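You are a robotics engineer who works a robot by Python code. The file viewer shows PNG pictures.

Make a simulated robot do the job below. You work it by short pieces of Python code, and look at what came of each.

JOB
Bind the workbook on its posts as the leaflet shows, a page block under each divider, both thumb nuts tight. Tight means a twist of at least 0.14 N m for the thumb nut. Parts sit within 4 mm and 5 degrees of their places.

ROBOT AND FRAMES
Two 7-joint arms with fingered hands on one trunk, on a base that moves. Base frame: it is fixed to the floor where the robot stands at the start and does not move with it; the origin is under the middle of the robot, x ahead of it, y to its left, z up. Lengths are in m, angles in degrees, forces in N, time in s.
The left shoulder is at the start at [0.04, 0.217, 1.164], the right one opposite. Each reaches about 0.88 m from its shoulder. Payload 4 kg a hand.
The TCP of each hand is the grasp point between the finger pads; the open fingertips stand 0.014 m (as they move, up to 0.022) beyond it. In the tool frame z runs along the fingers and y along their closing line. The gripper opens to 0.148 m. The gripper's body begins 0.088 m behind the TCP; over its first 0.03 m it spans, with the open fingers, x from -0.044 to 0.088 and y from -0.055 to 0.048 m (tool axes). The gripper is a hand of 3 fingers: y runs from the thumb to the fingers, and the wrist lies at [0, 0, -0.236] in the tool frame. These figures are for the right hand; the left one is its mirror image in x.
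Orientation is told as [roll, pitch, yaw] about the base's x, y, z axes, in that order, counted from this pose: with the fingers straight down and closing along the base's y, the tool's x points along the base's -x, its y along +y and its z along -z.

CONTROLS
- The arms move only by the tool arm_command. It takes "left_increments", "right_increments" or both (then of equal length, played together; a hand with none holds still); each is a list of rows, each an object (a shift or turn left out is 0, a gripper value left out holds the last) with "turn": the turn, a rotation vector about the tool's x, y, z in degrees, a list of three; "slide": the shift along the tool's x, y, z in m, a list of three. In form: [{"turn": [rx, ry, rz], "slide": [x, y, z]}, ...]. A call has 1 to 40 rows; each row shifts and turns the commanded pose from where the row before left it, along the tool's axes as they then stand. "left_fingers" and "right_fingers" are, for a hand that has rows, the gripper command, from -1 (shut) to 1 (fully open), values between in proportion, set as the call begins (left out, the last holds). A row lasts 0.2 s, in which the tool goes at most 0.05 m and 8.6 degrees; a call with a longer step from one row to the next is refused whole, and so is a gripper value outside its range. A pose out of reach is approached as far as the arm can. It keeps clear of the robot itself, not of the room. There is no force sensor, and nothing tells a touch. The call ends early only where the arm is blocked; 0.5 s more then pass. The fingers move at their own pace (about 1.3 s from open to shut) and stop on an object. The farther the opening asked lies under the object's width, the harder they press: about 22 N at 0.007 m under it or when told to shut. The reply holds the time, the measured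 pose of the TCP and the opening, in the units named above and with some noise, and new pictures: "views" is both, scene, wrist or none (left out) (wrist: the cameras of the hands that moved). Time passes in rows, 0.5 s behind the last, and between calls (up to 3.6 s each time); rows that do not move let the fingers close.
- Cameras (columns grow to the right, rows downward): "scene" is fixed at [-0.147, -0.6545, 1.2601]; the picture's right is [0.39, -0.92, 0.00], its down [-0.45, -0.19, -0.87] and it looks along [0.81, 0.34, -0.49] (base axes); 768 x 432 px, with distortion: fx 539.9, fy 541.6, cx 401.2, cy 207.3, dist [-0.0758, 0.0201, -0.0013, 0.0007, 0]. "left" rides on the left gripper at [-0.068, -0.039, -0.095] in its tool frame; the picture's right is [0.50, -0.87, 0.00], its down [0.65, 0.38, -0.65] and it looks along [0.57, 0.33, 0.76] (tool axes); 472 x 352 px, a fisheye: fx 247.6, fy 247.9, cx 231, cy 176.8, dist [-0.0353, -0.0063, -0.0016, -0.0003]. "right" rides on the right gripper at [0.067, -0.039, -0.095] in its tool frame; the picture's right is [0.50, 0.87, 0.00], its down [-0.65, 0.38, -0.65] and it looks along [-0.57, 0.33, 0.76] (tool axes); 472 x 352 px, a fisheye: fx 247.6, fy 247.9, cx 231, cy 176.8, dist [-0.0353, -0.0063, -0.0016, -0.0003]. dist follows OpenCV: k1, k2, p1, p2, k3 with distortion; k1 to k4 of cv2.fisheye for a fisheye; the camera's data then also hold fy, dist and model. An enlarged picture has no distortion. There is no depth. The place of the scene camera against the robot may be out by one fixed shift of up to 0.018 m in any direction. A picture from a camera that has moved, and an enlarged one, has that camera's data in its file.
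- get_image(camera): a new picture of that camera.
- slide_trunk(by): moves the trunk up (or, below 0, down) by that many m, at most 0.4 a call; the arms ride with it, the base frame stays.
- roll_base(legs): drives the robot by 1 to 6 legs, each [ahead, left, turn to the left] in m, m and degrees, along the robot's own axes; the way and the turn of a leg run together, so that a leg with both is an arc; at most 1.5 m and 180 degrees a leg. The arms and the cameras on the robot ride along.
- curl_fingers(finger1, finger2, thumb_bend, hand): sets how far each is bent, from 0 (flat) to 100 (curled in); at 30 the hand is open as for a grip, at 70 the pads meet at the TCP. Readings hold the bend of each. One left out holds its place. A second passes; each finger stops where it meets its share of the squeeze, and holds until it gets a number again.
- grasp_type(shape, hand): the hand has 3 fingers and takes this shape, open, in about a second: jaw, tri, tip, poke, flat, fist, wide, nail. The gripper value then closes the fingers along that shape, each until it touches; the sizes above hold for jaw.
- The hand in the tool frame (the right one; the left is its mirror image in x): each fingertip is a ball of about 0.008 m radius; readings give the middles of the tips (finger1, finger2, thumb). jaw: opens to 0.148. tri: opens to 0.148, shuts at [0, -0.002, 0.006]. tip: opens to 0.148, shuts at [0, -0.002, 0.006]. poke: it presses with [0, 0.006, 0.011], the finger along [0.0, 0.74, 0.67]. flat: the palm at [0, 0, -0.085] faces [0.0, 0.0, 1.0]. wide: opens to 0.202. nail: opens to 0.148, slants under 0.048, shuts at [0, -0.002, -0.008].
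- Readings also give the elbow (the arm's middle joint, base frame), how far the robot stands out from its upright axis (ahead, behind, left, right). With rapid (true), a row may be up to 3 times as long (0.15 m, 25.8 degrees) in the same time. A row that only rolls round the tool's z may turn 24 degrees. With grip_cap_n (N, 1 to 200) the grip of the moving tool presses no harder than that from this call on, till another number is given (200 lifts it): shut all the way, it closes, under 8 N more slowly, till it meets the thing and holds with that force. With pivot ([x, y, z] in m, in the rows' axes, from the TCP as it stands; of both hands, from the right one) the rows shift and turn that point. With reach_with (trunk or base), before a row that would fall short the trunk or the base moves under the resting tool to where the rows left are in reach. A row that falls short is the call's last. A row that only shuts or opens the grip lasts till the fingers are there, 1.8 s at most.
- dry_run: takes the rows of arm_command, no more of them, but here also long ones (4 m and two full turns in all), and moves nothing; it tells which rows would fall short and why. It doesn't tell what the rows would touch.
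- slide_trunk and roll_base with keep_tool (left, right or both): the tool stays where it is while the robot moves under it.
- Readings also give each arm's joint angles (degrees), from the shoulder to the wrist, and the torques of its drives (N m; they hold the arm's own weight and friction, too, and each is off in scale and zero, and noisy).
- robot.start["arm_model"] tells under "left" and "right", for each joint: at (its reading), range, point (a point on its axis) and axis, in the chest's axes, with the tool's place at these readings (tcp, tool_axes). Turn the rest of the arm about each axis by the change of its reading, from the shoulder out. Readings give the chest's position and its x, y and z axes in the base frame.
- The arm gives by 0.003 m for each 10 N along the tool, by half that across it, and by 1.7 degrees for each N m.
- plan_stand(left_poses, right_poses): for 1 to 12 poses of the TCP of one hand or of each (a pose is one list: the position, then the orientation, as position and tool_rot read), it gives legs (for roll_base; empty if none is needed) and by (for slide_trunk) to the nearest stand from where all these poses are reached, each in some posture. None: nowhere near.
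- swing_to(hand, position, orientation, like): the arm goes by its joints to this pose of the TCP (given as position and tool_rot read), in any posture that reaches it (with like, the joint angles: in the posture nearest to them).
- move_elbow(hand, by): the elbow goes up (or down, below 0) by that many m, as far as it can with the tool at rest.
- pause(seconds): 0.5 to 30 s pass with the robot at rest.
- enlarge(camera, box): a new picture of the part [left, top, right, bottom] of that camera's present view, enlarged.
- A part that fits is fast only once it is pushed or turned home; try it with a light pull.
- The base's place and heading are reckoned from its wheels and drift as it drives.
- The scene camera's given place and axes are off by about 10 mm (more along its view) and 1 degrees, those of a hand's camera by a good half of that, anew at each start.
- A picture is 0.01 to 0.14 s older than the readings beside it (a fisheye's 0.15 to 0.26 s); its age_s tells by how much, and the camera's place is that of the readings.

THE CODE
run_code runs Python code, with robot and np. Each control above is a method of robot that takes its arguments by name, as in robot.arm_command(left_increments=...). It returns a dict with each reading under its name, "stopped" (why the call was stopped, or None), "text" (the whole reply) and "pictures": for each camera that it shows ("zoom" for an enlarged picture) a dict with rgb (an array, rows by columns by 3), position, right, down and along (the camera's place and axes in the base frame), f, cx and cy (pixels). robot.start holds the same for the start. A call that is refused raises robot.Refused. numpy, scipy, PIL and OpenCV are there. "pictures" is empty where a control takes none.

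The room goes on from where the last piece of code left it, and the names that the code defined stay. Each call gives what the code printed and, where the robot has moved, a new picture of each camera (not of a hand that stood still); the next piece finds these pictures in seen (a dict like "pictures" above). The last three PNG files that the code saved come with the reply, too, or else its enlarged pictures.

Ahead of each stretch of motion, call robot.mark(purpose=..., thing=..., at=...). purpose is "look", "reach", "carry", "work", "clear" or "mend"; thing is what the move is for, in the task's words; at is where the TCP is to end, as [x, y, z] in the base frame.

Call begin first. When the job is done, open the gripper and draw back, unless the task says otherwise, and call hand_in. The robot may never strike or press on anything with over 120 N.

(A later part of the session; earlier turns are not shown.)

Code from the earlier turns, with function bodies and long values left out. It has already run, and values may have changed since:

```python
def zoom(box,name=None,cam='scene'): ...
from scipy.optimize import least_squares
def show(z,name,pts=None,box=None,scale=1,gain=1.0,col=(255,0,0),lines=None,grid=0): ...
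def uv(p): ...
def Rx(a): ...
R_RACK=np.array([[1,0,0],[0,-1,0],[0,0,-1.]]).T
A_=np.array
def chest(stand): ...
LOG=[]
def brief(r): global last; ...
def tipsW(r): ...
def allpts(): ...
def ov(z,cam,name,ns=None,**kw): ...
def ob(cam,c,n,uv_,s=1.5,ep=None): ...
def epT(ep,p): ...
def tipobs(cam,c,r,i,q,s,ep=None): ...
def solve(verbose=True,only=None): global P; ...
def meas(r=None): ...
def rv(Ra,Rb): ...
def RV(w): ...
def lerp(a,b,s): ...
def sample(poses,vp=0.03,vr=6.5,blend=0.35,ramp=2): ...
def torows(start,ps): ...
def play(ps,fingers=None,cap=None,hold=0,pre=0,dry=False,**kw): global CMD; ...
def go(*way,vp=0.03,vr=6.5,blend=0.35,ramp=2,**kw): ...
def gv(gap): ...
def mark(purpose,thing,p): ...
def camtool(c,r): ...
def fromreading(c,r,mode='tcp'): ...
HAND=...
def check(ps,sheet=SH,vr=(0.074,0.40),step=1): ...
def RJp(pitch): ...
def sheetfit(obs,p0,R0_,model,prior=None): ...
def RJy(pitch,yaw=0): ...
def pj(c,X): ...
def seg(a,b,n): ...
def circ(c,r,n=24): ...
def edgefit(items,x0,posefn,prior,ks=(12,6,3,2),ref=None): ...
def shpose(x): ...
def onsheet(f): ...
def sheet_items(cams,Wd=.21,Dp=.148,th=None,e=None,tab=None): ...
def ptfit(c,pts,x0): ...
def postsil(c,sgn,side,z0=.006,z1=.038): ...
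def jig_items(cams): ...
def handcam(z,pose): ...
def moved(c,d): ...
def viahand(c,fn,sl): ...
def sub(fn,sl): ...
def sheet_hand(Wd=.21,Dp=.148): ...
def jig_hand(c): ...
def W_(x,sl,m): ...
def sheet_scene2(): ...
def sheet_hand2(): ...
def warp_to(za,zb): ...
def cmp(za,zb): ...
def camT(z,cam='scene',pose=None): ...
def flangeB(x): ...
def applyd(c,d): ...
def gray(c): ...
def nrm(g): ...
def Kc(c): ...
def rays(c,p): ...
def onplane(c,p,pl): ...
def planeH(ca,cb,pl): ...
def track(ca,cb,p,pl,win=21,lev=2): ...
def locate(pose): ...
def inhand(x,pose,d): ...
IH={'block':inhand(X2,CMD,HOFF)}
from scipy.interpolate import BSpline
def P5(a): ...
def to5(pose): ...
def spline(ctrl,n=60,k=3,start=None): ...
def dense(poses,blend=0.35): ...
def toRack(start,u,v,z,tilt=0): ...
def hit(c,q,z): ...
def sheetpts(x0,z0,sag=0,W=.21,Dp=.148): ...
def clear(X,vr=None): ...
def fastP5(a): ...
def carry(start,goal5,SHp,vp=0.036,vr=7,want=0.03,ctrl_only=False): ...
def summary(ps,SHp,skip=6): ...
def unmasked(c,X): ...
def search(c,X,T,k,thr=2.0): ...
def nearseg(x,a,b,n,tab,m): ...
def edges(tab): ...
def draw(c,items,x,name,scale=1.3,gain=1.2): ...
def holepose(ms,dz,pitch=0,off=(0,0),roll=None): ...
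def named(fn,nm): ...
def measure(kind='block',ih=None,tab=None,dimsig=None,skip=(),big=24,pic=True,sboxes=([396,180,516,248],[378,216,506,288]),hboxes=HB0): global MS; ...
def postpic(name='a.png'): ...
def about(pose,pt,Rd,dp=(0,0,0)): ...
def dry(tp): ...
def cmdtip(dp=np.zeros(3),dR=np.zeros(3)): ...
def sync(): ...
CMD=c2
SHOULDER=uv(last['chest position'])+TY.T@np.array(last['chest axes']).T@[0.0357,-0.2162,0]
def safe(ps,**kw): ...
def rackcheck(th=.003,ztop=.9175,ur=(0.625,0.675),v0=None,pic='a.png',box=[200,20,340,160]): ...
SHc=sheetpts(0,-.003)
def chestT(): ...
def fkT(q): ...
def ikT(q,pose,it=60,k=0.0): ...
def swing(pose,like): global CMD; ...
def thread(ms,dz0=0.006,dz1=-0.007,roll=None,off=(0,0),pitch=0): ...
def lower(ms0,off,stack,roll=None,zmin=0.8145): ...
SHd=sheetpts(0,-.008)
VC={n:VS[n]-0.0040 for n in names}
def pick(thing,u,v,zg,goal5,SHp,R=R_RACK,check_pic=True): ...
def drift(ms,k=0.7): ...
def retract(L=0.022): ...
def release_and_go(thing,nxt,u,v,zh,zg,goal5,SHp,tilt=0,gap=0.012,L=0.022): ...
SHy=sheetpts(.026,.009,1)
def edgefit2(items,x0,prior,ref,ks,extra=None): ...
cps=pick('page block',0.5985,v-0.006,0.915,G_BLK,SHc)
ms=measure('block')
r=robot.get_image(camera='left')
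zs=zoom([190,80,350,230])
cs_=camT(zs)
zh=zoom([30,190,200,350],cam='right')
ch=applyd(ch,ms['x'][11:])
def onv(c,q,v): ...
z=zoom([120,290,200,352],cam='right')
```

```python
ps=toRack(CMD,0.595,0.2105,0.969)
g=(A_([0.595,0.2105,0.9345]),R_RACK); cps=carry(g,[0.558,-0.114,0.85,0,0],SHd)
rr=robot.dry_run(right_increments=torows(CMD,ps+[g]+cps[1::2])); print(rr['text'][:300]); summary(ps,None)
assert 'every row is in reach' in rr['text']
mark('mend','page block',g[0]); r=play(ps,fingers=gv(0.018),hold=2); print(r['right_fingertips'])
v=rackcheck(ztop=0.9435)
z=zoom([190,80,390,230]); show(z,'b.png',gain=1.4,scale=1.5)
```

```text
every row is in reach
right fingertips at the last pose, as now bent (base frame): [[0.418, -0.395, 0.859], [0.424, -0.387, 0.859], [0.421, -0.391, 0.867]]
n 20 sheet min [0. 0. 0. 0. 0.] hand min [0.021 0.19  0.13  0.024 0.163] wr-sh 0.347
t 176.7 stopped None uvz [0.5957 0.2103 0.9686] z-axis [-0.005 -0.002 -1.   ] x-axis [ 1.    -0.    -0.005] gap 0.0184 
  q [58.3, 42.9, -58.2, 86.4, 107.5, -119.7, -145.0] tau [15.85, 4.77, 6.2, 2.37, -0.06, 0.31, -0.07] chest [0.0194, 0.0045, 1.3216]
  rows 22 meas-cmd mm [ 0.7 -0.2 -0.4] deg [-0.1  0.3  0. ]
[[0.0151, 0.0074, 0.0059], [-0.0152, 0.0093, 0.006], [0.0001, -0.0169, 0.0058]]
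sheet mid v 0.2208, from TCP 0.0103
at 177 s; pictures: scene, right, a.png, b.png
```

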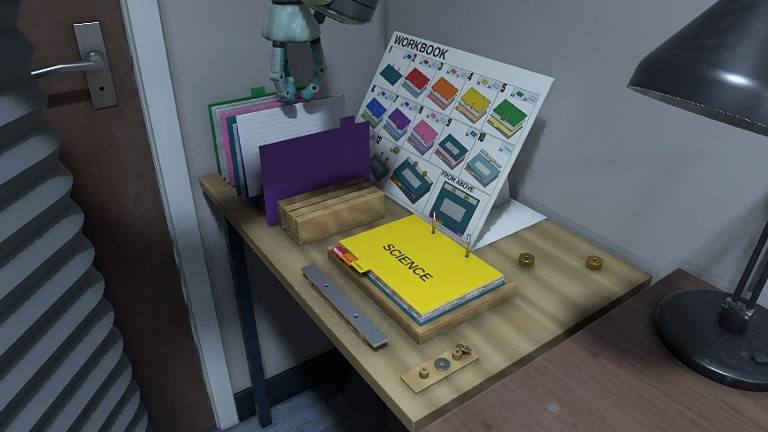

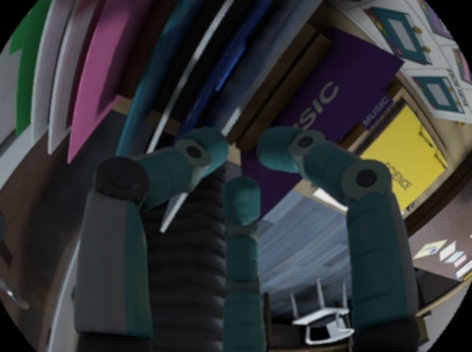

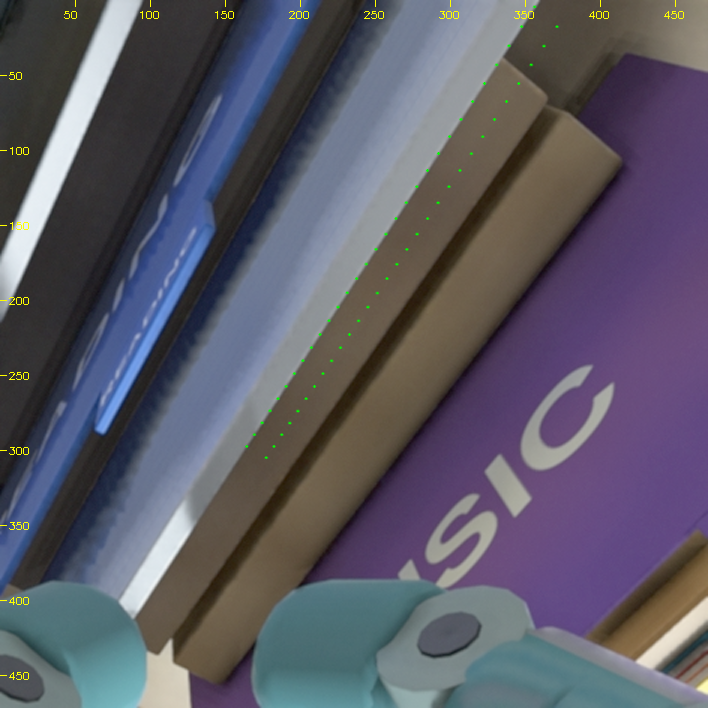

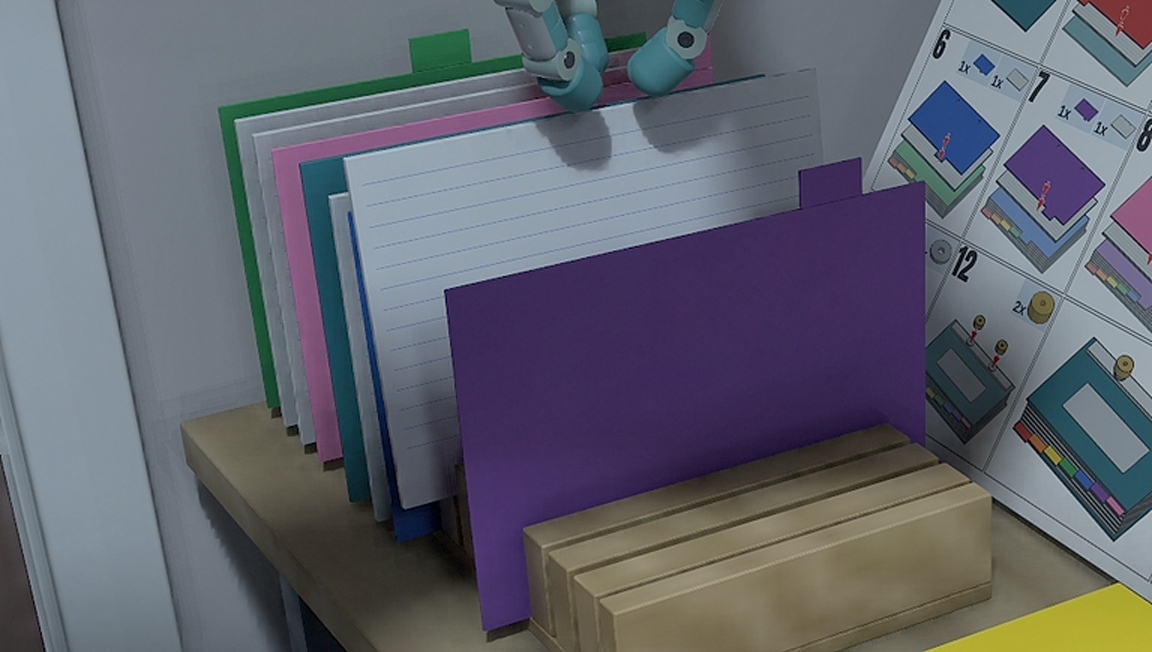

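```python
v=rackcheck(ztop=0.9435,v0=0.2275)
assert 0.222<v<0.226
g=(A_([0.595,v-0.0065,0.9345]),R_RACK)
r=safe(sample([CMD,(g[0]+[0,0,0.02],R_RACK),g],0.008,ramp=1))
r=play([CMD],fingers=-1,hold=2); print(r['right_fingertips'])
zh=zoom([170,90,310,230],cam='right'); show(zh,'c.png',gain=1.6,grid=50)
z=zoom([190,80,390,230]); show(z,'b.png',gain=1.4,scale=1.5)
```

```text
sheet mid v 0.2238, from TCP 0.0133
t 178.4 stopped None uvz [0.5956 0.2162 0.9337] z-axis [-0.005 -0.002 -1.   ] x-axis [ 1.    -0.002 -0.005] gap 0.0184 
  q [55.1, 40.4, -57.2, 82.7, 101.9, -115.7, -149.2] tau [15.5, 4.79, 6.27, 2.52, -0.15, 0.26, -0.07] chest [0.0196, 0.0049, 1.3216]
  rows 6 meas-cmd mm [ 0.6 -1.1 -0.8] deg [-0.1  0.3 -0.1]
t 180.2 stopped None uvz [0.5955 0.2158 0.9338] z-axis [-0.005 -0.003 -1.   ] x-axis [ 1.    -0.002 -0.005] gap 0.0043 
  q [55.1, 40.3, -57.3, 82.5, 101.8, -115.7, -149.2] tau [17.02, 3.93, 6.55, 2.22, 0.12, 0.28, -0.07] chest [0.0197, 0.0047, 1.3215]
  rows 3 meas-cmd mm [ 0.5 -1.5 -0.7] deg [-0.2  0.3 -0.1]
[[0.0059, 0.0041, 0.0041], [-0.0037, 0.004, 0.0049], [-0.0007, -0.0095, 0.0055]]
at 180 s; pictures: scene, right, a.png, c.png, b.png
```

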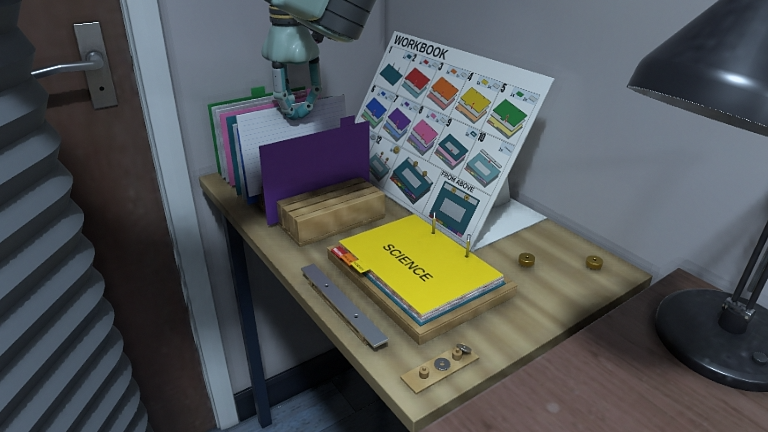

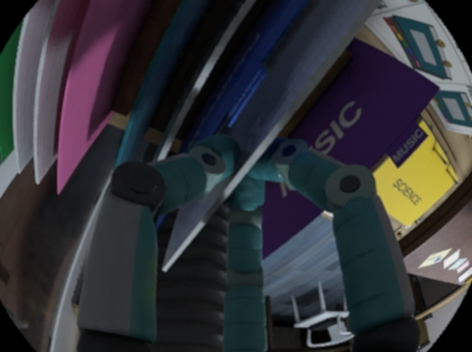

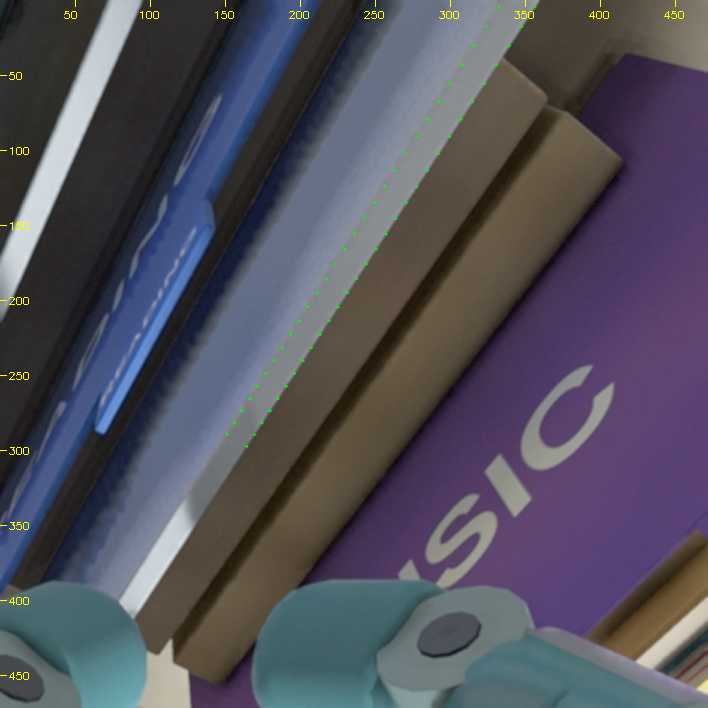

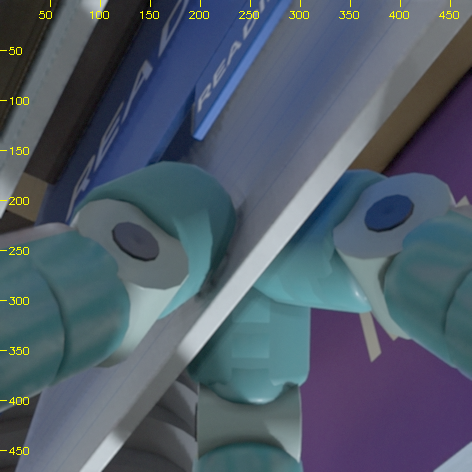

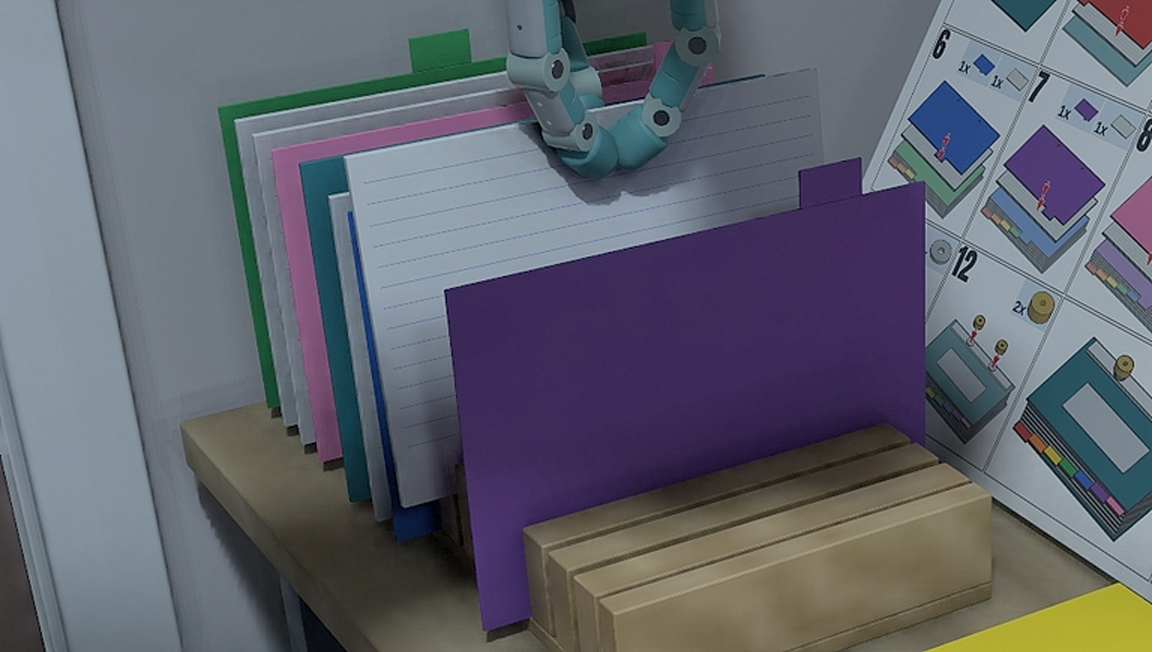

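```python
G_DEEP=[0.559,-0.114,0.85,0,0]
mark('carry','page block',G_DEEP[:3])
p0=CMD[0]
ps=[(p0+d,R_RACK) for d in A_([[0,-.004,.0005],[0,-.008,.003],[0,-.009,.009],[0,-.009,.018],[0,-.009,.030],[0,-.009,.045]])]
r=safe(ps); print(r['right_fingertips'])
z=zoom([190,40,390,230]); show(z,'b.png',gain=1.4,scale=1.5)
```

```text
t 181.9 stopped None uvz [0.5955 0.2094 0.979 ] z-axis [-0.003  0.    -1.   ] x-axis [ 1.    -0.    -0.003] gap 0.0043 
  q [59.8, 43.5, -59.0, 87.5, 109.3, -120.6, -143.5] tau [17.26, 5.42, 5.93, 1.53, 0.11, 0.1, -0.11] chest [0.0197, 0.0049, 1.3216]
  rows 6 meas-cmd mm [ 0.5  1.1 -0.5] deg [ 0.   0.2 -0. ]
[[0.0059, 0.0041, 0.0041], [-0.0037, 0.004, 0.0049], [-0.0007, -0.0095, 0.0055]]
at 182 s; pictures: scene, right, b.png
```

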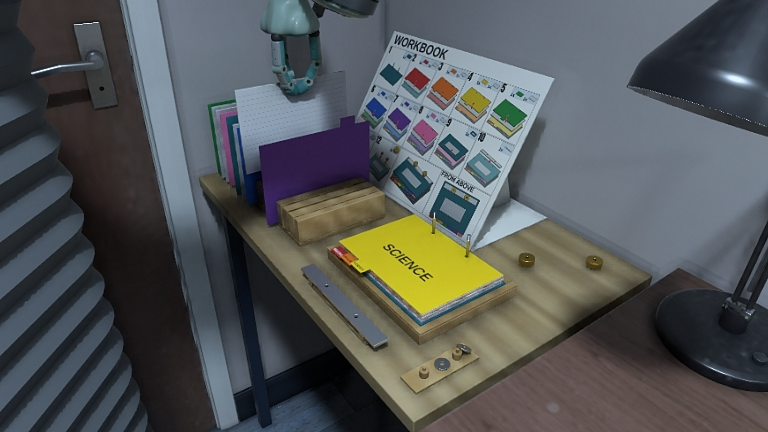

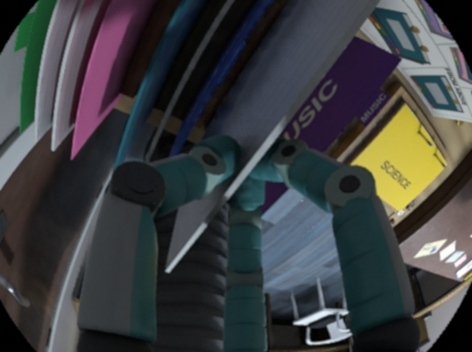

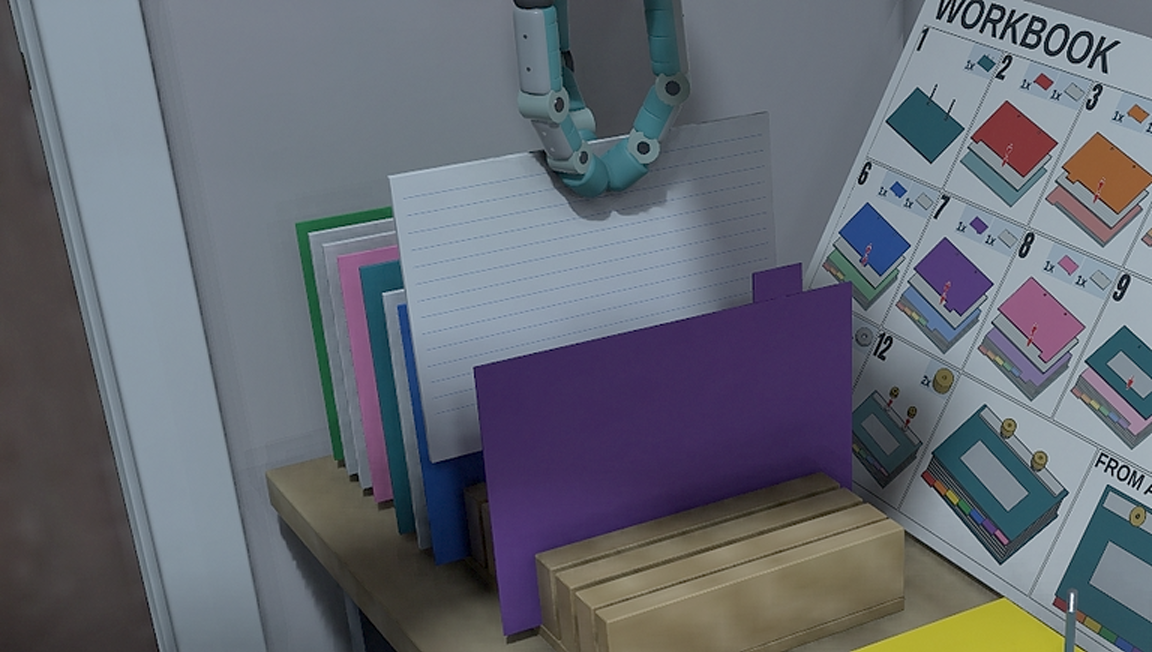

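```python
cps=carry(CMD,G_DEEP,SHd); summary(cps,SHd,skip=3)
r=safe(cps,hold=3)
ms=measure('block',ih=(A_([0.0,0.0045,0.127]),IH['block'][1])); print(drift(ms))
```

```text
n 24 sheet min [0.01  0.064 0.018 0.072 0.224] hand min [0.043 0.18  0.121 0.014 0.165] wr-sh 0.295
t 187.3 stopped None uvz [ 0.5594 -0.1136  0.8495] z-axis [ 1.    -0.002 -0.007] x-axis [-0.002 -1.     0.   ] gap 0.0043 
  q [6.4, 51.5, -86.6, 94.7, 15.8, -152.7, 26.4] tau [2.72, 12.31, 1.33, 1.68, -0.61, -0.71, -0.1] chest [0.0187, 0.0037, 1.3207]
  rows 27 meas-cmd mm [ 0.4  0.4 -0.5] deg [ 0.   0.4 -0.1]
sheet [ 0.6887 -0.1108  0.842 ] rpy [-2.24  4.93 -0.13] sd [0.07 0.08 0.06] dims [  2.93  12.31 104.73 148.32   3.16]
hole-post mm A [ 0.35 -1.65  7.53] B [ 0.17 -1.59 10.83] | cam [ 2.   4.8 -3.6] [-0.03  0.13 -0.24] leaf (97, 0.03)
far69:0.06 left13:0.15 hA31:0.19 hB38:0.12 far33:0.07 right56:0.23 near38:0.21 hB36:0.15 Hfar41:0.04 Hright28:0.03 Hnear28:0.35 Hfar50:0.15 Hnear8:0.31 Hleft26:0.04 Hnear51:0.08 Hfar69:0.07 Hright49:0.11 Hnear45:0.44
[-0.0001  0.0012  0.0005]
at 187 s; pictures: scene, right, a.png
```

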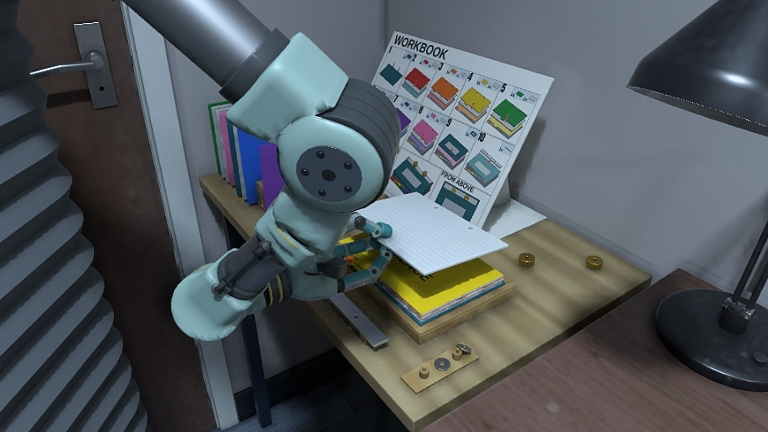

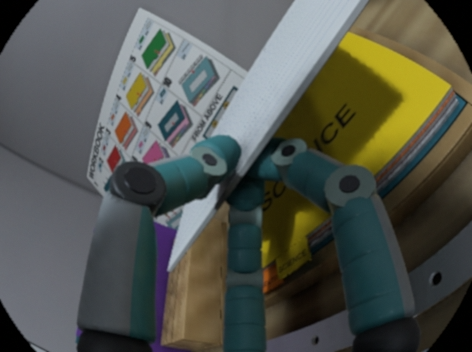

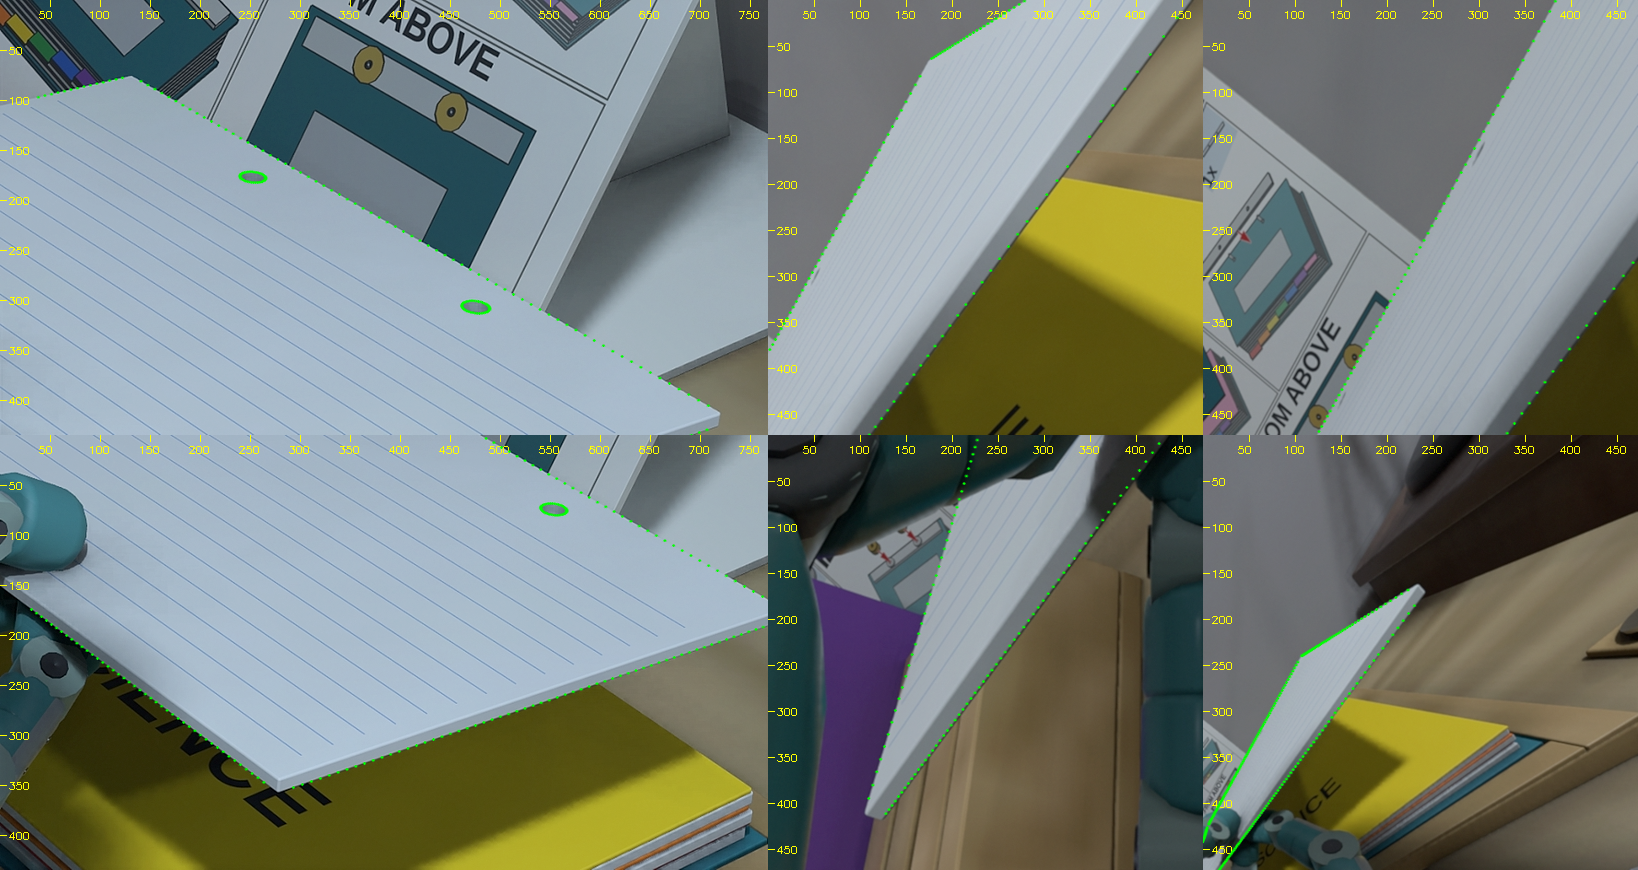

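```python
ms0=ms; off=-drift(ms0,0.6)[:2]+A_([-0.0003,0.0]); print(off, holepose(ms0,0.0055,off=off)[0])
r=thread(ms0,dz0=0.0065,dz1=-0.007,off=off)
```

```text
[-0.0002 -0.001 ] [ 0.5585 -0.1137  0.8463]
t 189.1 stopped None uvz [ 0.5587 -0.1144  0.835 ] z-axis [ 1.    -0.    -0.002] x-axis [-0.    -1.     0.005] gap 0.0043 
  q [4.4, 49.5, -83.8, 90.5, 9.8, -147.1, 22.4] tau [2.27, 11.34, 1.66, 1.75, -0.65, -0.67, -0.04] chest [0.018, 0.0037, 1.3197]
  rows 8 meas-cmd mm [ 0.2 -0.8  1.2] deg [-0.3   0.1  -0.13]
at 189 s; pictures: scene, right, a.png
```

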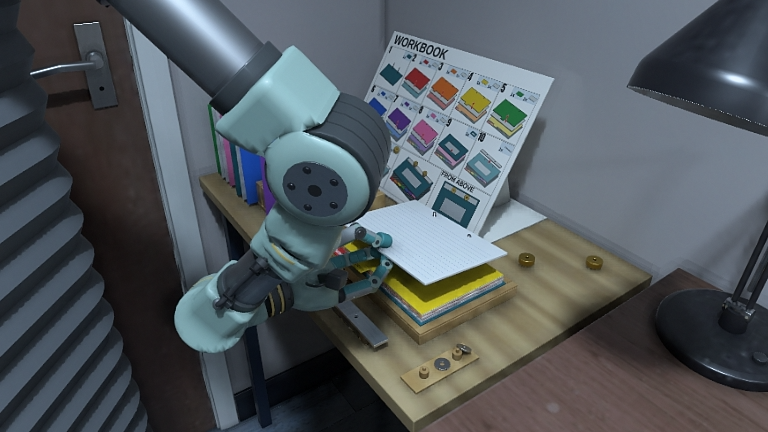

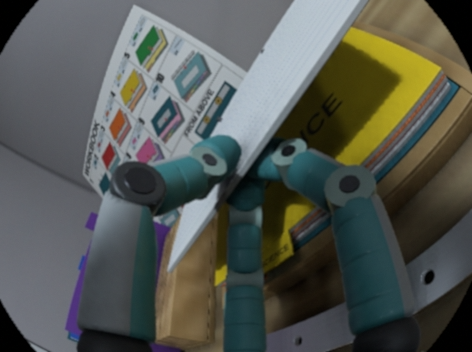

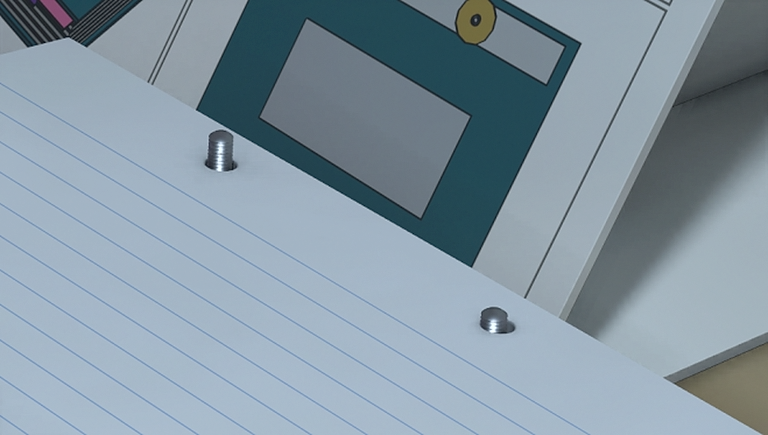

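```python
print(HAND.shape); print(np.round(HAND,3).tolist())
print(SHy.min(0),SHy.max(0),SHd.min(0),SHd.max(0),SHc.min(0),SHc.max(0))
for t in (0,10,15,20,25):
    p,R=P5([0.5995,VC['green']-0.001,0.9255,90,90-t]); X=p+HAND@R.T; i=X[:,1].argmax()
    q,e=ikT([55,40,-57,82,101,-115,-149],(p,R))
    print(t,np.round(X[i],3),HAND[i],np.round(q,0),e)
```

```text
(58, 3)
[[0.055, 0.0, -0.04], [0.055, 0.0, -0.09], [0.055, 0.0, -0.13], [0.055, 0.0, -0.2], [0.046, 0.03, -0.04], [0.046, 0.03, -0.09], [0.046, 0.03, -0.13], [0.046, 0.03, -0.2], [0.023, 0.05, -0.04], [0.023, 0.05, -0.09], [0.023, 0.05, -0.13], [0.023, 0.05, -0.2], [-0.008, 0.054, -0.04], [-0.008, 0.054, -0.09], [-0.008, 0.054, -0.13], [-0.008, 0.054, -0.2], [-0.036, 0.042, -0.04], [-0.036, 0.042, -0.09], [-0.036, 0.042, -0.13], [-0.036, 0.042, -0.2], [-0.053, 0.016, -0.04], [-0.053, 0.016, -0.09], [-0.053, 0.016, -0.13], [-0.053, 0.016, -0.2], [-0.053, -0.015, -0.04], [-0.053, -0.015, -0.09], [-0.053, -0.015, -0.13], [-0.053, -0.015, -0.2], [-0.036, -0.041, -0.04], [-0.036, -0.041, -0.09], [-0.036, -0.041, -0.13], [-0.036, -0.041, -0.2], [-0.008, -0.054, -0.04], [-0.008, -0.054, -0.09], [-0.008, -0.054, -0.13], [-0.008, -0.054, -0.2], [0.023, -0.05, -0.04], [0.023, -0.05, -0.09], [0.023, -0.05, -0.13], [0.023, -0.05, -0.2], [0.046, -0.03, -0.04], [0.046, -0.03, -0.09], [0.046, -0.03, -0.13], [0.046, -0.03, -0.2], [0.055, -0.0, -0.04], [0.055, -0.0, -0.09], [0.055, -0.0, -0.13], [0.055, -0.0, -0.2], [0.088, -0.055, -0.088], [0.088, -0.055, -0.118], [0.088, -0.02, -0.088], [0.088, -0.02, -0.118], [0.0, 0.0, 0.014], [0.0, -0.062, -0.043], [0.054, 0.037, -0.043], [-0.054, 0.037, -0.043], [0.03, 0.028, -0.01], [-0.03, 0.028, -0.01]]
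[-0.0817 -0.003   0.0076] [ 0.1308 -0.003   0.1593] [-0.105 -0.003 -0.008] [ 0.105 -0.003  0.14 ] [-0.105 -0.003 -0.003] [ 0.105 -0.003  0.145]
0 [0.6   0.448 0.968] [ 0.    -0.062 -0.043] [  72.    4.  -57.   16.   84.  -96. -172.] 0.07114549266493377
10 [0.6   0.44  0.979] [ 0.    -0.062 -0.043] [  65.   15.  -55.   42.   86.  -95. -172.] 0.010700469836266602
15 [0.6   0.435 0.983] [ 0.    -0.062 -0.043] [  61.   19.  -52.   49.   85.  -92. -172.] 0.007640130127700264
20 [0.6   0.43  0.987] [ 0.    -0.062 -0.043] [  59.   22.  -52.   56.   84.  -87. -172.] 0.011060379567526112
25 [0.6   0.424 0.991] [ 0.    -0.062 -0.043] [  57.   26.  -54.   60.   85.  -80. -172.] 0.01832594253180708
at 189 s; pictures: none, as the robot has not moved
```

```python
z=zoom([60,100,280,352],cam='right'); show(z,'a.png',gain=1.8,scale=2,grid=50)
ct=camT(z,'right',(np.zeros(3),np.eye(3))); print(ct['o'],ct['f'])
for t in (12,16,20):
    g=P5([0.5995,VC['green']-0.001,0.9255,90,90-t])
    ps=toRack(CMD,0.5995,VC['green']-0.001,0.955,t)
    rr=robot.dry_run(right_increments=torows(CMD,ps+[g])); print(t,len(ps),rr['text'])
```

```text
[ 0.0647 -0.0457 -0.0909] 292.7
12 23 every row is in reach
right fingertips at the last pose, as now bent (base frame): [[0.717, 0.011, 0.92], [0.708, 0.016, 0.919], [0.719, 0.026, 0.922]]
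16 23 every row is in reach
right fingertips at the last pose, as now bent (base frame): [[0.717, 0.011, 0.92], [0.709, 0.016, 0.919], [0.719, 0.026, 0.923]]
20 23 every row is in reach
right fingertips at the last pose, as now bent (base frame): [[0.717, 0.011, 0.92], [0.709, 0.017, 0.919], [0.719, 0.026, 0.924]]
at 189 s; pictures: scene, a.png
```

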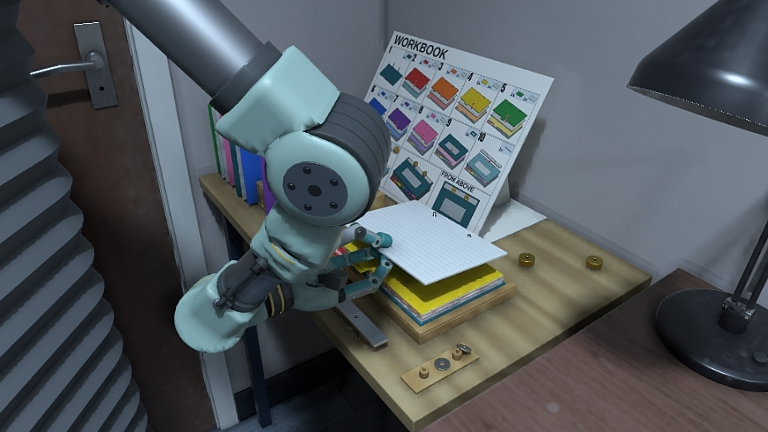

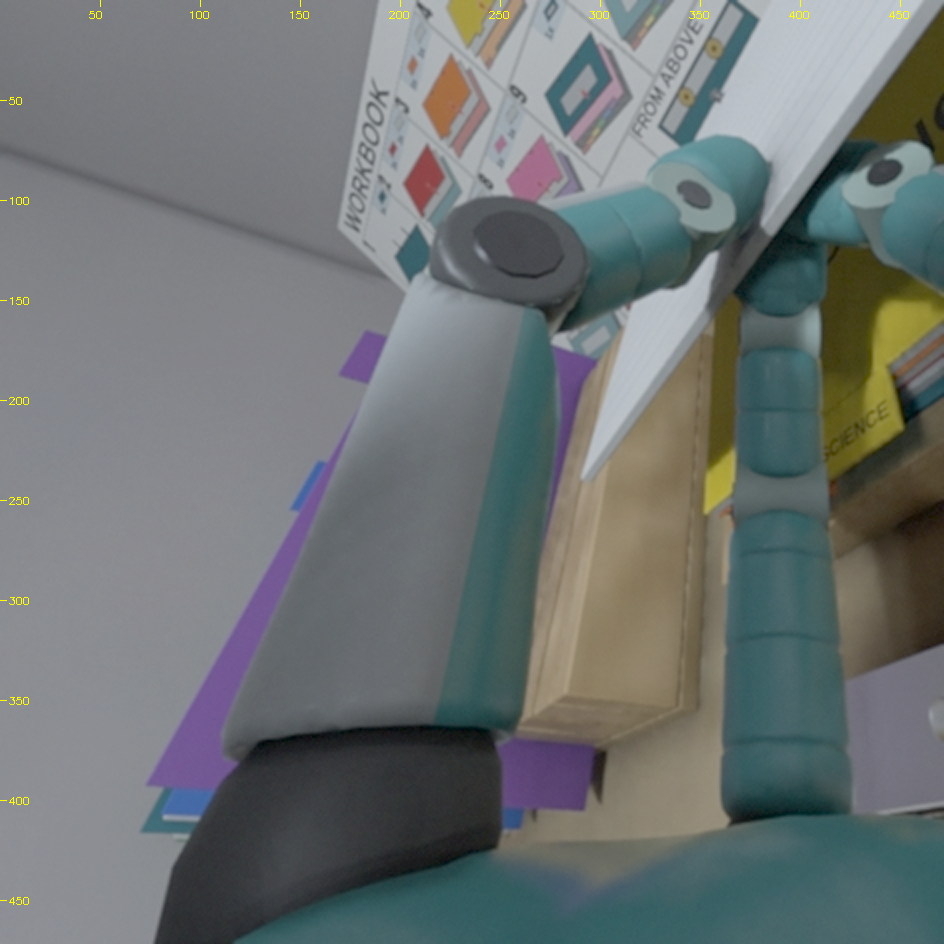

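```python
def onx(c,q,x): 
    d=rays(c,A_([q],float))[0]; return c['o']+d*(x-c['o'][0])/d[0]
for name,q in [('knuckle out',(215,128)),('knuckle ctr',(258,122)),('knuckle top',(235,102)),('base out',(112,368)),('palm',(80,460)),('dip ctr',(346,97)),('dip out',(325,82)),('tip out',(360,68)),('tip in',(384,90))]:
    print(name,[np.round(onx(ct,q,x),4) for x in (0.0,0.005,0.01)])
```

```text
knuckle out [array([ 0.    , -0.0546, -0.0364]), array([ 0.005 , -0.0539, -0.0406]), array([ 0.01  , -0.0532, -0.0448])]
knuckle ctr [array([ 0.    , -0.0456, -0.0292]), array([ 0.005 , -0.0456, -0.034 ]), array([ 0.01  , -0.0456, -0.0387])]
knuckle top [array([ 0.    , -0.0534, -0.025 ]), array([ 0.005 , -0.0529, -0.0301]), array([ 0.01  , -0.0523, -0.0352])]
base out [array([ 0.    , -0.0504, -0.0832]), array([ 0.005 , -0.0501, -0.0838]), array([ 0.01  , -0.0497, -0.0844])]
palm [array([ 0.    , -0.049 , -0.0916]), array([ 0.005 , -0.0487, -0.0916]), array([ 0.01  , -0.0485, -0.0915])]
dip ctr [array([ 0.    , -0.0196, -0.0006]), array([ 0.005 , -0.0217, -0.0075]), array([ 0.01  , -0.0237, -0.0145])]
dip out [array([ 0.    , -0.0289,  0.0029]), array([ 0.005 , -0.0302, -0.0044]), array([ 0.01  , -0.0315, -0.0116])]
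tip out [array([ 0.    , -0.0143,  0.0248]), array([ 0.005 , -0.0167,  0.0159]), array([ 0.01  , -0.0191,  0.0069])]
tip in [array([ 0.    , -0.0017,  0.0164]), array([ 0.005 , -0.0051,  0.0081]), array([ 0.01  , -0.0085, -0.0002])]
at 189 s; pictures: none, as the robot has not moved
```

```python
HAND[53]=[0,-0.058,-0.041]
def carry2(start,goal5,SHp,t_end=None,dv=0.0,vp=0.036,vr=7,want=0.03):
    """slow lift out of the slot (un-tilting), then the carry"""
    s=to5(start); u,v,z0=s[:3]; t0=90-s[4]; t1=t0 if t_end is None else t_end
    hs=[0.003,0.009,0.018,0.030,0.046]; fr=[0.05,0.22,0.5,0.8,1.0]; fv=[0,0.05,0.25,0.55,1.0]
    lift=[P5([u,v+dv*b,z0+h,90,90-(t0+(t1-t0)*a)]) for h,a,b in zip(hs,fr,fv)]
    g=A_(list(goal5)+[0],float); v=v+dv; z1=z0+hs[-1]; ztop=0.934+SHp[:,2].max()+0.02; pt=90-t1
    B=BSpline(np.r_[[0]*3,np.linspace(0,1,7),[1]*3],np.eye(9),3)(np.linspace(0.2,1,34))
    edge=SHp[[i for i in range(len(SHp)) if i%12 in(0,4,8,11) and (i//12)%3==0]]
    pts=np.vstack([edge,edge@Rx(5)])
    sc_=A_([.01,.01,.01,3,3]); m0=A_([[(u+0.6)/2,(v+g[1])/2,ztop+0.03,75,min(80,pt)],[0.60,g[1]-0.02,ztop-0.05,40,60],[0.59,g[1]-0.01,0.95,10,30]])
    k=np.tan(np.radians(t1))*0.7
    def ctrl(x):
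        m_=m0+x.reshape(3,5)*sc_
        return np.vstack([[u,v,z1,90,pt,0]]+[[u,v-k*(zz-z1),zz,90,pt,0] for zz in(max(z1+.01,ztop-0.06),ztop-0.02,ztop+0.005)]+[np.c_[m_,np.zeros(3)],[g[0],g[1],g[2]+0.025,g[3],g[4],0],g])
    def res(x):
        Q=B@ctrl(x); out=[]
        for a in Q:
            p,R=fastP5(a); c=clear(p+pts@R.T)
            w0=want if a[2]<ztop-0.03 or abs(a[1]-v)>0.02 else 0.0
            out+=[max(0,w0-c[0])*300 if abs(a[1]-v+k*(min(a[2],ztop)-z1))>0.004 else 0,max(0,want-c[1])*300,max(0,0.02-c[2])*300,max(0,0.295-np.linalg.norm(p-0.236*R[:,2]-SHOULDER))*200]
        dq=np.diff(Q[:,:5],axis=0)/[.036,.036,.036,7,7]
        return np.r_[out,0.8*dq.ravel(),2.0*np.diff(dq,axis=0).ravel()]
    sol=least_squares(res,np.zeros(15),max_nfev=25); c=ctrl(sol.x)
    sp=spline(c,n=90); d=[np.linalg.norm(a[0]-sp[0][0]) for a in sp]; i=int(np.searchsorted(np.maximum.accumulate(d),0.024))
    out=lift+[sp[i]]
    d_=dense(sp[i:],None); ds=[max(np.linalg.norm(b[0]-a[0])/vp,np.degrees(np.linalg.norm(rv(a[1],b[1])))/vr)+1e-9 for a,b in zip(d_,d_[1:])]
    S=np.r_[0,np.cumsum(ds)]; n=int(np.ceil(S[-1]))
    while True:
        w=A_([min(1,(n-j)/3) for j in range(n)])
        if w.sum()>=S[-1]: break
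        n+=1
    for s_ in np.cumsum(w)/w.sum()*S[-1]:
        j=max(min(np.searchsorted(S,s_)-1,len(ds)-1),0); out.append(lerp(d_[j],d_[j+1],np.clip((s_-S[j])/ds[j],0,1)))
    return out
RACKV=[0.135,0.40]
SHg=sheetpts(0,0.010)
G_GREEN=[0.544,-0.1148,0.85,0,0]
g=P5([0.5995,VC['green']-0.003,0.923,90,68])
cps=carry2(g,G_GREEN,SHg,t_end=10,dv=-0.009); check(cps,SHg)
ps=toRack(CMD,0.5995,VC['green']-0.003,0.955,22)
print(len(ps),len(cps))
rr=robot.dry_run(right_increments=torows(CMD,ps+[g]+cps[1::2])); print(rr['text'])
check(ps,None)
```

```text
0 [0.6   0.384 0.926] [ 0.    0.36 -0.93] sheet [-0.009  0.031  0.472 -0.001 -0.01 ] hand [-0.011  0.161  0.414  0.132  0.012] wr-sh 0.59
1 [0.6   0.384 0.932] [ 0.    0.33 -0.94] sheet [-0.01   0.033  0.472  0.003 -0.004] hand [-0.012  0.165  0.419  0.137  0.01 ] wr-sh 0.60
2 [0.6   0.382 0.941] [ 0.    0.28 -0.96] sheet [-0.009  0.036  0.472  0.009  0.007] hand [-0.006  0.171  0.422  0.146  0.008] wr-sh 0.60
3 [0.6   0.379 0.953] [ 0.    0.21 -0.98] sheet [-0.01   0.041  0.471  0.018  0.019] hand [0.005 0.178 0.427 0.158 0.008] wr-sh 0.60
4 [0.6   0.375 0.969] [ 0.    0.17 -0.98] sheet [-0.013  0.048  0.469  0.033  0.029] hand [0.021 0.188 0.431 0.174 0.01 ] wr-sh 0.61
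5 [0.599 0.372 0.999] [ 0.    0.17 -0.98] sheet [-0.01   0.063  0.47   0.063  0.033] hand [0.051 0.203 0.44  0.204 0.013] wr-sh 0.60
6 [0.6   0.367 1.035] [-0.    0.17 -0.98] sheet [-0.009  0.081  0.472  0.098  0.037] hand [0.087 0.224 0.453 0.24  0.018] wr-sh 0.59
7 [0.599 0.363 1.07 ] [ 0.    0.17 -0.98] sheet [-0.007  0.099  0.474  0.134  0.042] hand [0.123 0.248 0.468 0.275 0.022] wr-sh 0.58
8 [0.6   0.356 1.105] [ 0.    0.18 -0.98] sheet [0.016 0.116 0.475 0.169 0.047] hand [0.157 0.273 0.483 0.31  0.03 ] wr-sh 0.58
9 [0.6   0.336 1.135] [ 0.01  0.22 -0.98] sheet [0.047 0.13  0.466 0.2   0.057] hand [0.187 0.296 0.484 0.34  0.052] wr-sh 0.56
10 [0.601 0.313 1.162] [ 0.02  0.26 -0.97] sheet [0.077 0.142 0.457 0.229 0.068] hand [0.215 0.319 0.485 0.368 0.077] wr-sh 0.54
11 [0.602 0.289 1.189] [ 0.04  0.31 -0.95] sheet [0.106 0.154 0.449 0.258 0.08 ] hand [0.242 0.343 0.486 0.394 0.104] wr-sh 0.52
12 [0.603 0.263 1.214] [ 0.07  0.35 -0.93] sheet [0.133 0.168 0.442 0.286 0.093] hand [0.267 0.365 0.487 0.419 0.133] wr-sh 0.49
13 [0.604 0.236 1.236] [ 0.1   0.4  -0.91] sheet [0.159 0.183 0.434 0.312 0.108] hand [0.29  0.385 0.487 0.442 0.164] wr-sh 0.47
14 [0.606 0.205 1.255] [ 0.15  0.44 -0.89] sheet [0.182 0.197 0.426 0.335 0.125] hand [0.308 0.401 0.484 0.461 0.199] wr-sh 0.45
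15 [0.608 0.171 1.265] [ 0.2   0.48 -0.85] sheet [0.198 0.206 0.413 0.351 0.145] hand [0.319 0.41  0.475 0.472 0.237] wr-sh 0.42
16 [0.611 0.136 1.262] [ 0.26  0.52 -0.82] sheet [0.2   0.201 0.392 0.353 0.168] hand [0.316 0.404 0.455 0.469 0.273] wr-sh 0.39
17 [0.614 0.105 1.244] [ 0.32  0.54 -0.78] sheet [0.189 0.183 0.364 0.342 0.19 ] hand [0.3   0.385 0.426 0.452 0.306] wr-sh 0.37
18 [0.617 0.079 1.22 ] [ 0.37  0.55 -0.75] sheet [0.17  0.16  0.335 0.323 0.209] hand [0.28  0.361 0.394 0.428 0.333] wr-sh 0.34
19 [0.619 0.055 1.193] [ 0.42  0.56 -0.71] sheet [0.148 0.136 0.304 0.301 0.226] hand [0.259 0.334 0.361 0.399 0.357] wr-sh 0.33
20 [0.62  0.035 1.164] [ 0.47  0.56 -0.68] sheet [0.124 0.112 0.274 0.277 0.243] hand [0.239 0.308 0.327 0.369 0.378] wr-sh 0.31
21 [0.621 0.015 1.134] [ 0.52  0.56 -0.65] sheet [0.1   0.092 0.245 0.253 0.259] hand [0.22  0.283 0.294 0.337 0.398] wr-sh 0.30
22 [ 0.62  -0.004  1.104] [ 0.57  0.55 -0.61] sheet [0.076 0.077 0.217 0.229 0.275] hand [0.205 0.262 0.261 0.304 0.417] wr-sh 0.30
23 [ 0.617 -0.024  1.074] [ 0.64  0.53 -0.56] sheet [0.055 0.064 0.189 0.207 0.293] hand [0.194 0.245 0.231 0.27  0.434] wr-sh 0.29
24 [ 0.612 -0.043  1.045] [ 0.72  0.49 -0.49] sheet [0.038 0.055 0.163 0.188 0.313] hand [0.19  0.232 0.204 0.236 0.45 ] wr-sh 0.30
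25 [ 0.604 -0.059  1.02 ] [ 0.79  0.44 -0.43] sheet [0.038 0.052 0.142 0.174 0.332] hand [0.187 0.225 0.185 0.206 0.462] wr-sh 0.30
26 [ 0.595 -0.072  0.996] [ 0.86  0.38 -0.35] sheet [0.052 0.053 0.124 0.162 0.351] hand [0.184 0.221 0.171 0.178 0.472] wr-sh 0.31
27 [ 0.584 -0.083  0.972] [ 0.91  0.3  -0.28] sheet [0.07  0.06  0.106 0.15  0.37 ] hand [0.184 0.218 0.159 0.15  0.479] wr-sh 0.33
28 [ 0.574 -0.093  0.946] [ 0.95  0.22 -0.2 ] sheet [0.091 0.07  0.088 0.136 0.391] hand [0.187 0.214 0.147 0.12  0.485] wr-sh 0.36
29 [ 0.562 -0.102  0.917] [ 0.98  0.14 -0.12] sheet [0.112 0.076 0.068 0.119 0.412] hand [0.19  0.21  0.138 0.087 0.49 ] wr-sh 0.40
30 [ 0.551 -0.11   0.885] [ 1.    0.05 -0.05] sheet [0.132 0.077 0.046 0.099 0.432] hand [0.194 0.204 0.135 0.051 0.494] wr-sh 0.44
31 [ 0.545 -0.114  0.862] [ 1.    0.01 -0.01] sheet [0.143 0.074 0.028 0.082 0.443] hand [0.195 0.198 0.135 0.026 0.495] wr-sh 0.47
32 [ 0.544 -0.115  0.85 ] [ 1.  0. -0.] sheet [0.145 0.07  0.018 0.072 0.445] hand [0.196 0.193 0.135 0.014 0.496] wr-sh 0.48
23 33
right hand would fall short: row 24 (row 24: joint 7 at its end (1 is at the shoulder); short by 0.005 m and 0.0 degrees; another posture of the arm reaches the last pose; with reach_with the robot looks for a place from which the rows are in reach)
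right fingertips at the last pose, as now bent (base frame): [[0.406, -0.39, 0.858], [0.412, -0.382, 0.858], [0.41, -0.385, 0.872]]
0 [ 0.556 -0.114  0.843] [ 1.    0.03 -0.03]  hand [0.196 0.178 0.122 0.009 0.496] wr-sh 0.48
1 [ 0.556 -0.113  0.856] [ 0.99  0.09 -0.1 ]  hand [0.199 0.185 0.124 0.024 0.499] wr-sh 0.46
2 [ 0.557 -0.112  0.872] [ 0.97  0.18 -0.19]  hand [0.202 0.191 0.125 0.044 0.502] wr-sh 0.43
3 [ 0.56  -0.11   0.885] [ 0.93  0.26 -0.27]  hand [0.203 0.196 0.126 0.063 0.503] wr-sh 0.40
4 [ 0.563 -0.107  0.898] [ 0.87  0.33 -0.36]  hand [0.204 0.199 0.127 0.08  0.504] wr-sh 0.38
5 [ 0.568 -0.102  0.91 ] [ 0.81  0.4  -0.44]  hand [0.203 0.202 0.129 0.098 0.503] wr-sh 0.37
6 [ 0.573 -0.096  0.922] [ 0.73  0.45 -0.52]  hand [0.201 0.204 0.131 0.115 0.5  ] wr-sh 0.36
7 [ 0.578 -0.087  0.934] [ 0.64  0.49 -0.59]  hand [0.197 0.205 0.134 0.132 0.494] wr-sh 0.35
8 [ 0.584 -0.074  0.946] [ 0.55  0.51 -0.65]  hand [0.191 0.207 0.138 0.15  0.484] wr-sh 0.35
9 [ 0.591 -0.056  0.958] [ 0.46  0.53 -0.72]  hand [0.18  0.208 0.144 0.164 0.466] wr-sh 0.35
10 [ 0.597 -0.03   0.969] [ 0.37  0.52 -0.77]  hand [0.159 0.206 0.147 0.177 0.439] wr-sh 0.36
11 [0.602 0.006 0.978] [ 0.28  0.51 -0.81]  hand [0.126 0.203 0.157 0.186 0.402] wr-sh 0.37
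12 [0.605 0.045 0.985] [ 0.21  0.5  -0.84]  hand [0.092 0.2   0.176 0.192 0.363] wr-sh 0.38
13 [0.607 0.084 0.99 ] [ 0.15  0.48 -0.86]  hand [0.063 0.198 0.198 0.197 0.324] wr-sh 0.40
14 [0.607 0.123 0.994] [ 0.11  0.47 -0.88]  hand [0.048 0.197 0.223 0.2   0.283] wr-sh 0.42
15 [0.607 0.163 0.996] [ 0.08  0.45 -0.89]  hand [0.05  0.197 0.251 0.202 0.241] wr-sh 0.44
16 [0.606 0.202 0.997] [ 0.05  0.44 -0.9 ]  hand [0.051 0.197 0.282 0.203 0.2  ] wr-sh 0.46
17 [0.605 0.241 0.997] [ 0.03  0.42 -0.91]  hand [0.051 0.196 0.313 0.203 0.159] wr-sh 0.48
18 [0.604 0.281 0.995] [ 0.02  0.41 -0.91]  hand [0.049 0.195 0.345 0.201 0.118] wr-sh 0.51
19 [0.602 0.32  0.991] [ 0.01  0.39 -0.92]  hand [0.044 0.192 0.378 0.197 0.078] wr-sh 0.53
20 [0.601 0.358 0.981] [ 0.    0.38 -0.92]  hand [0.034 0.188 0.409 0.187 0.039] wr-sh 0.56
21 [0.6   0.38  0.967] [ 0.    0.38 -0.93]  hand [0.02  0.182 0.424 0.173 0.017] wr-sh 0.58
22 [0.6   0.384 0.955] [ 0.    0.37 -0.93]  hand [0.008 0.176 0.425 0.161 0.012] wr-sh 0.58
at 189 s; pictures: scene
```

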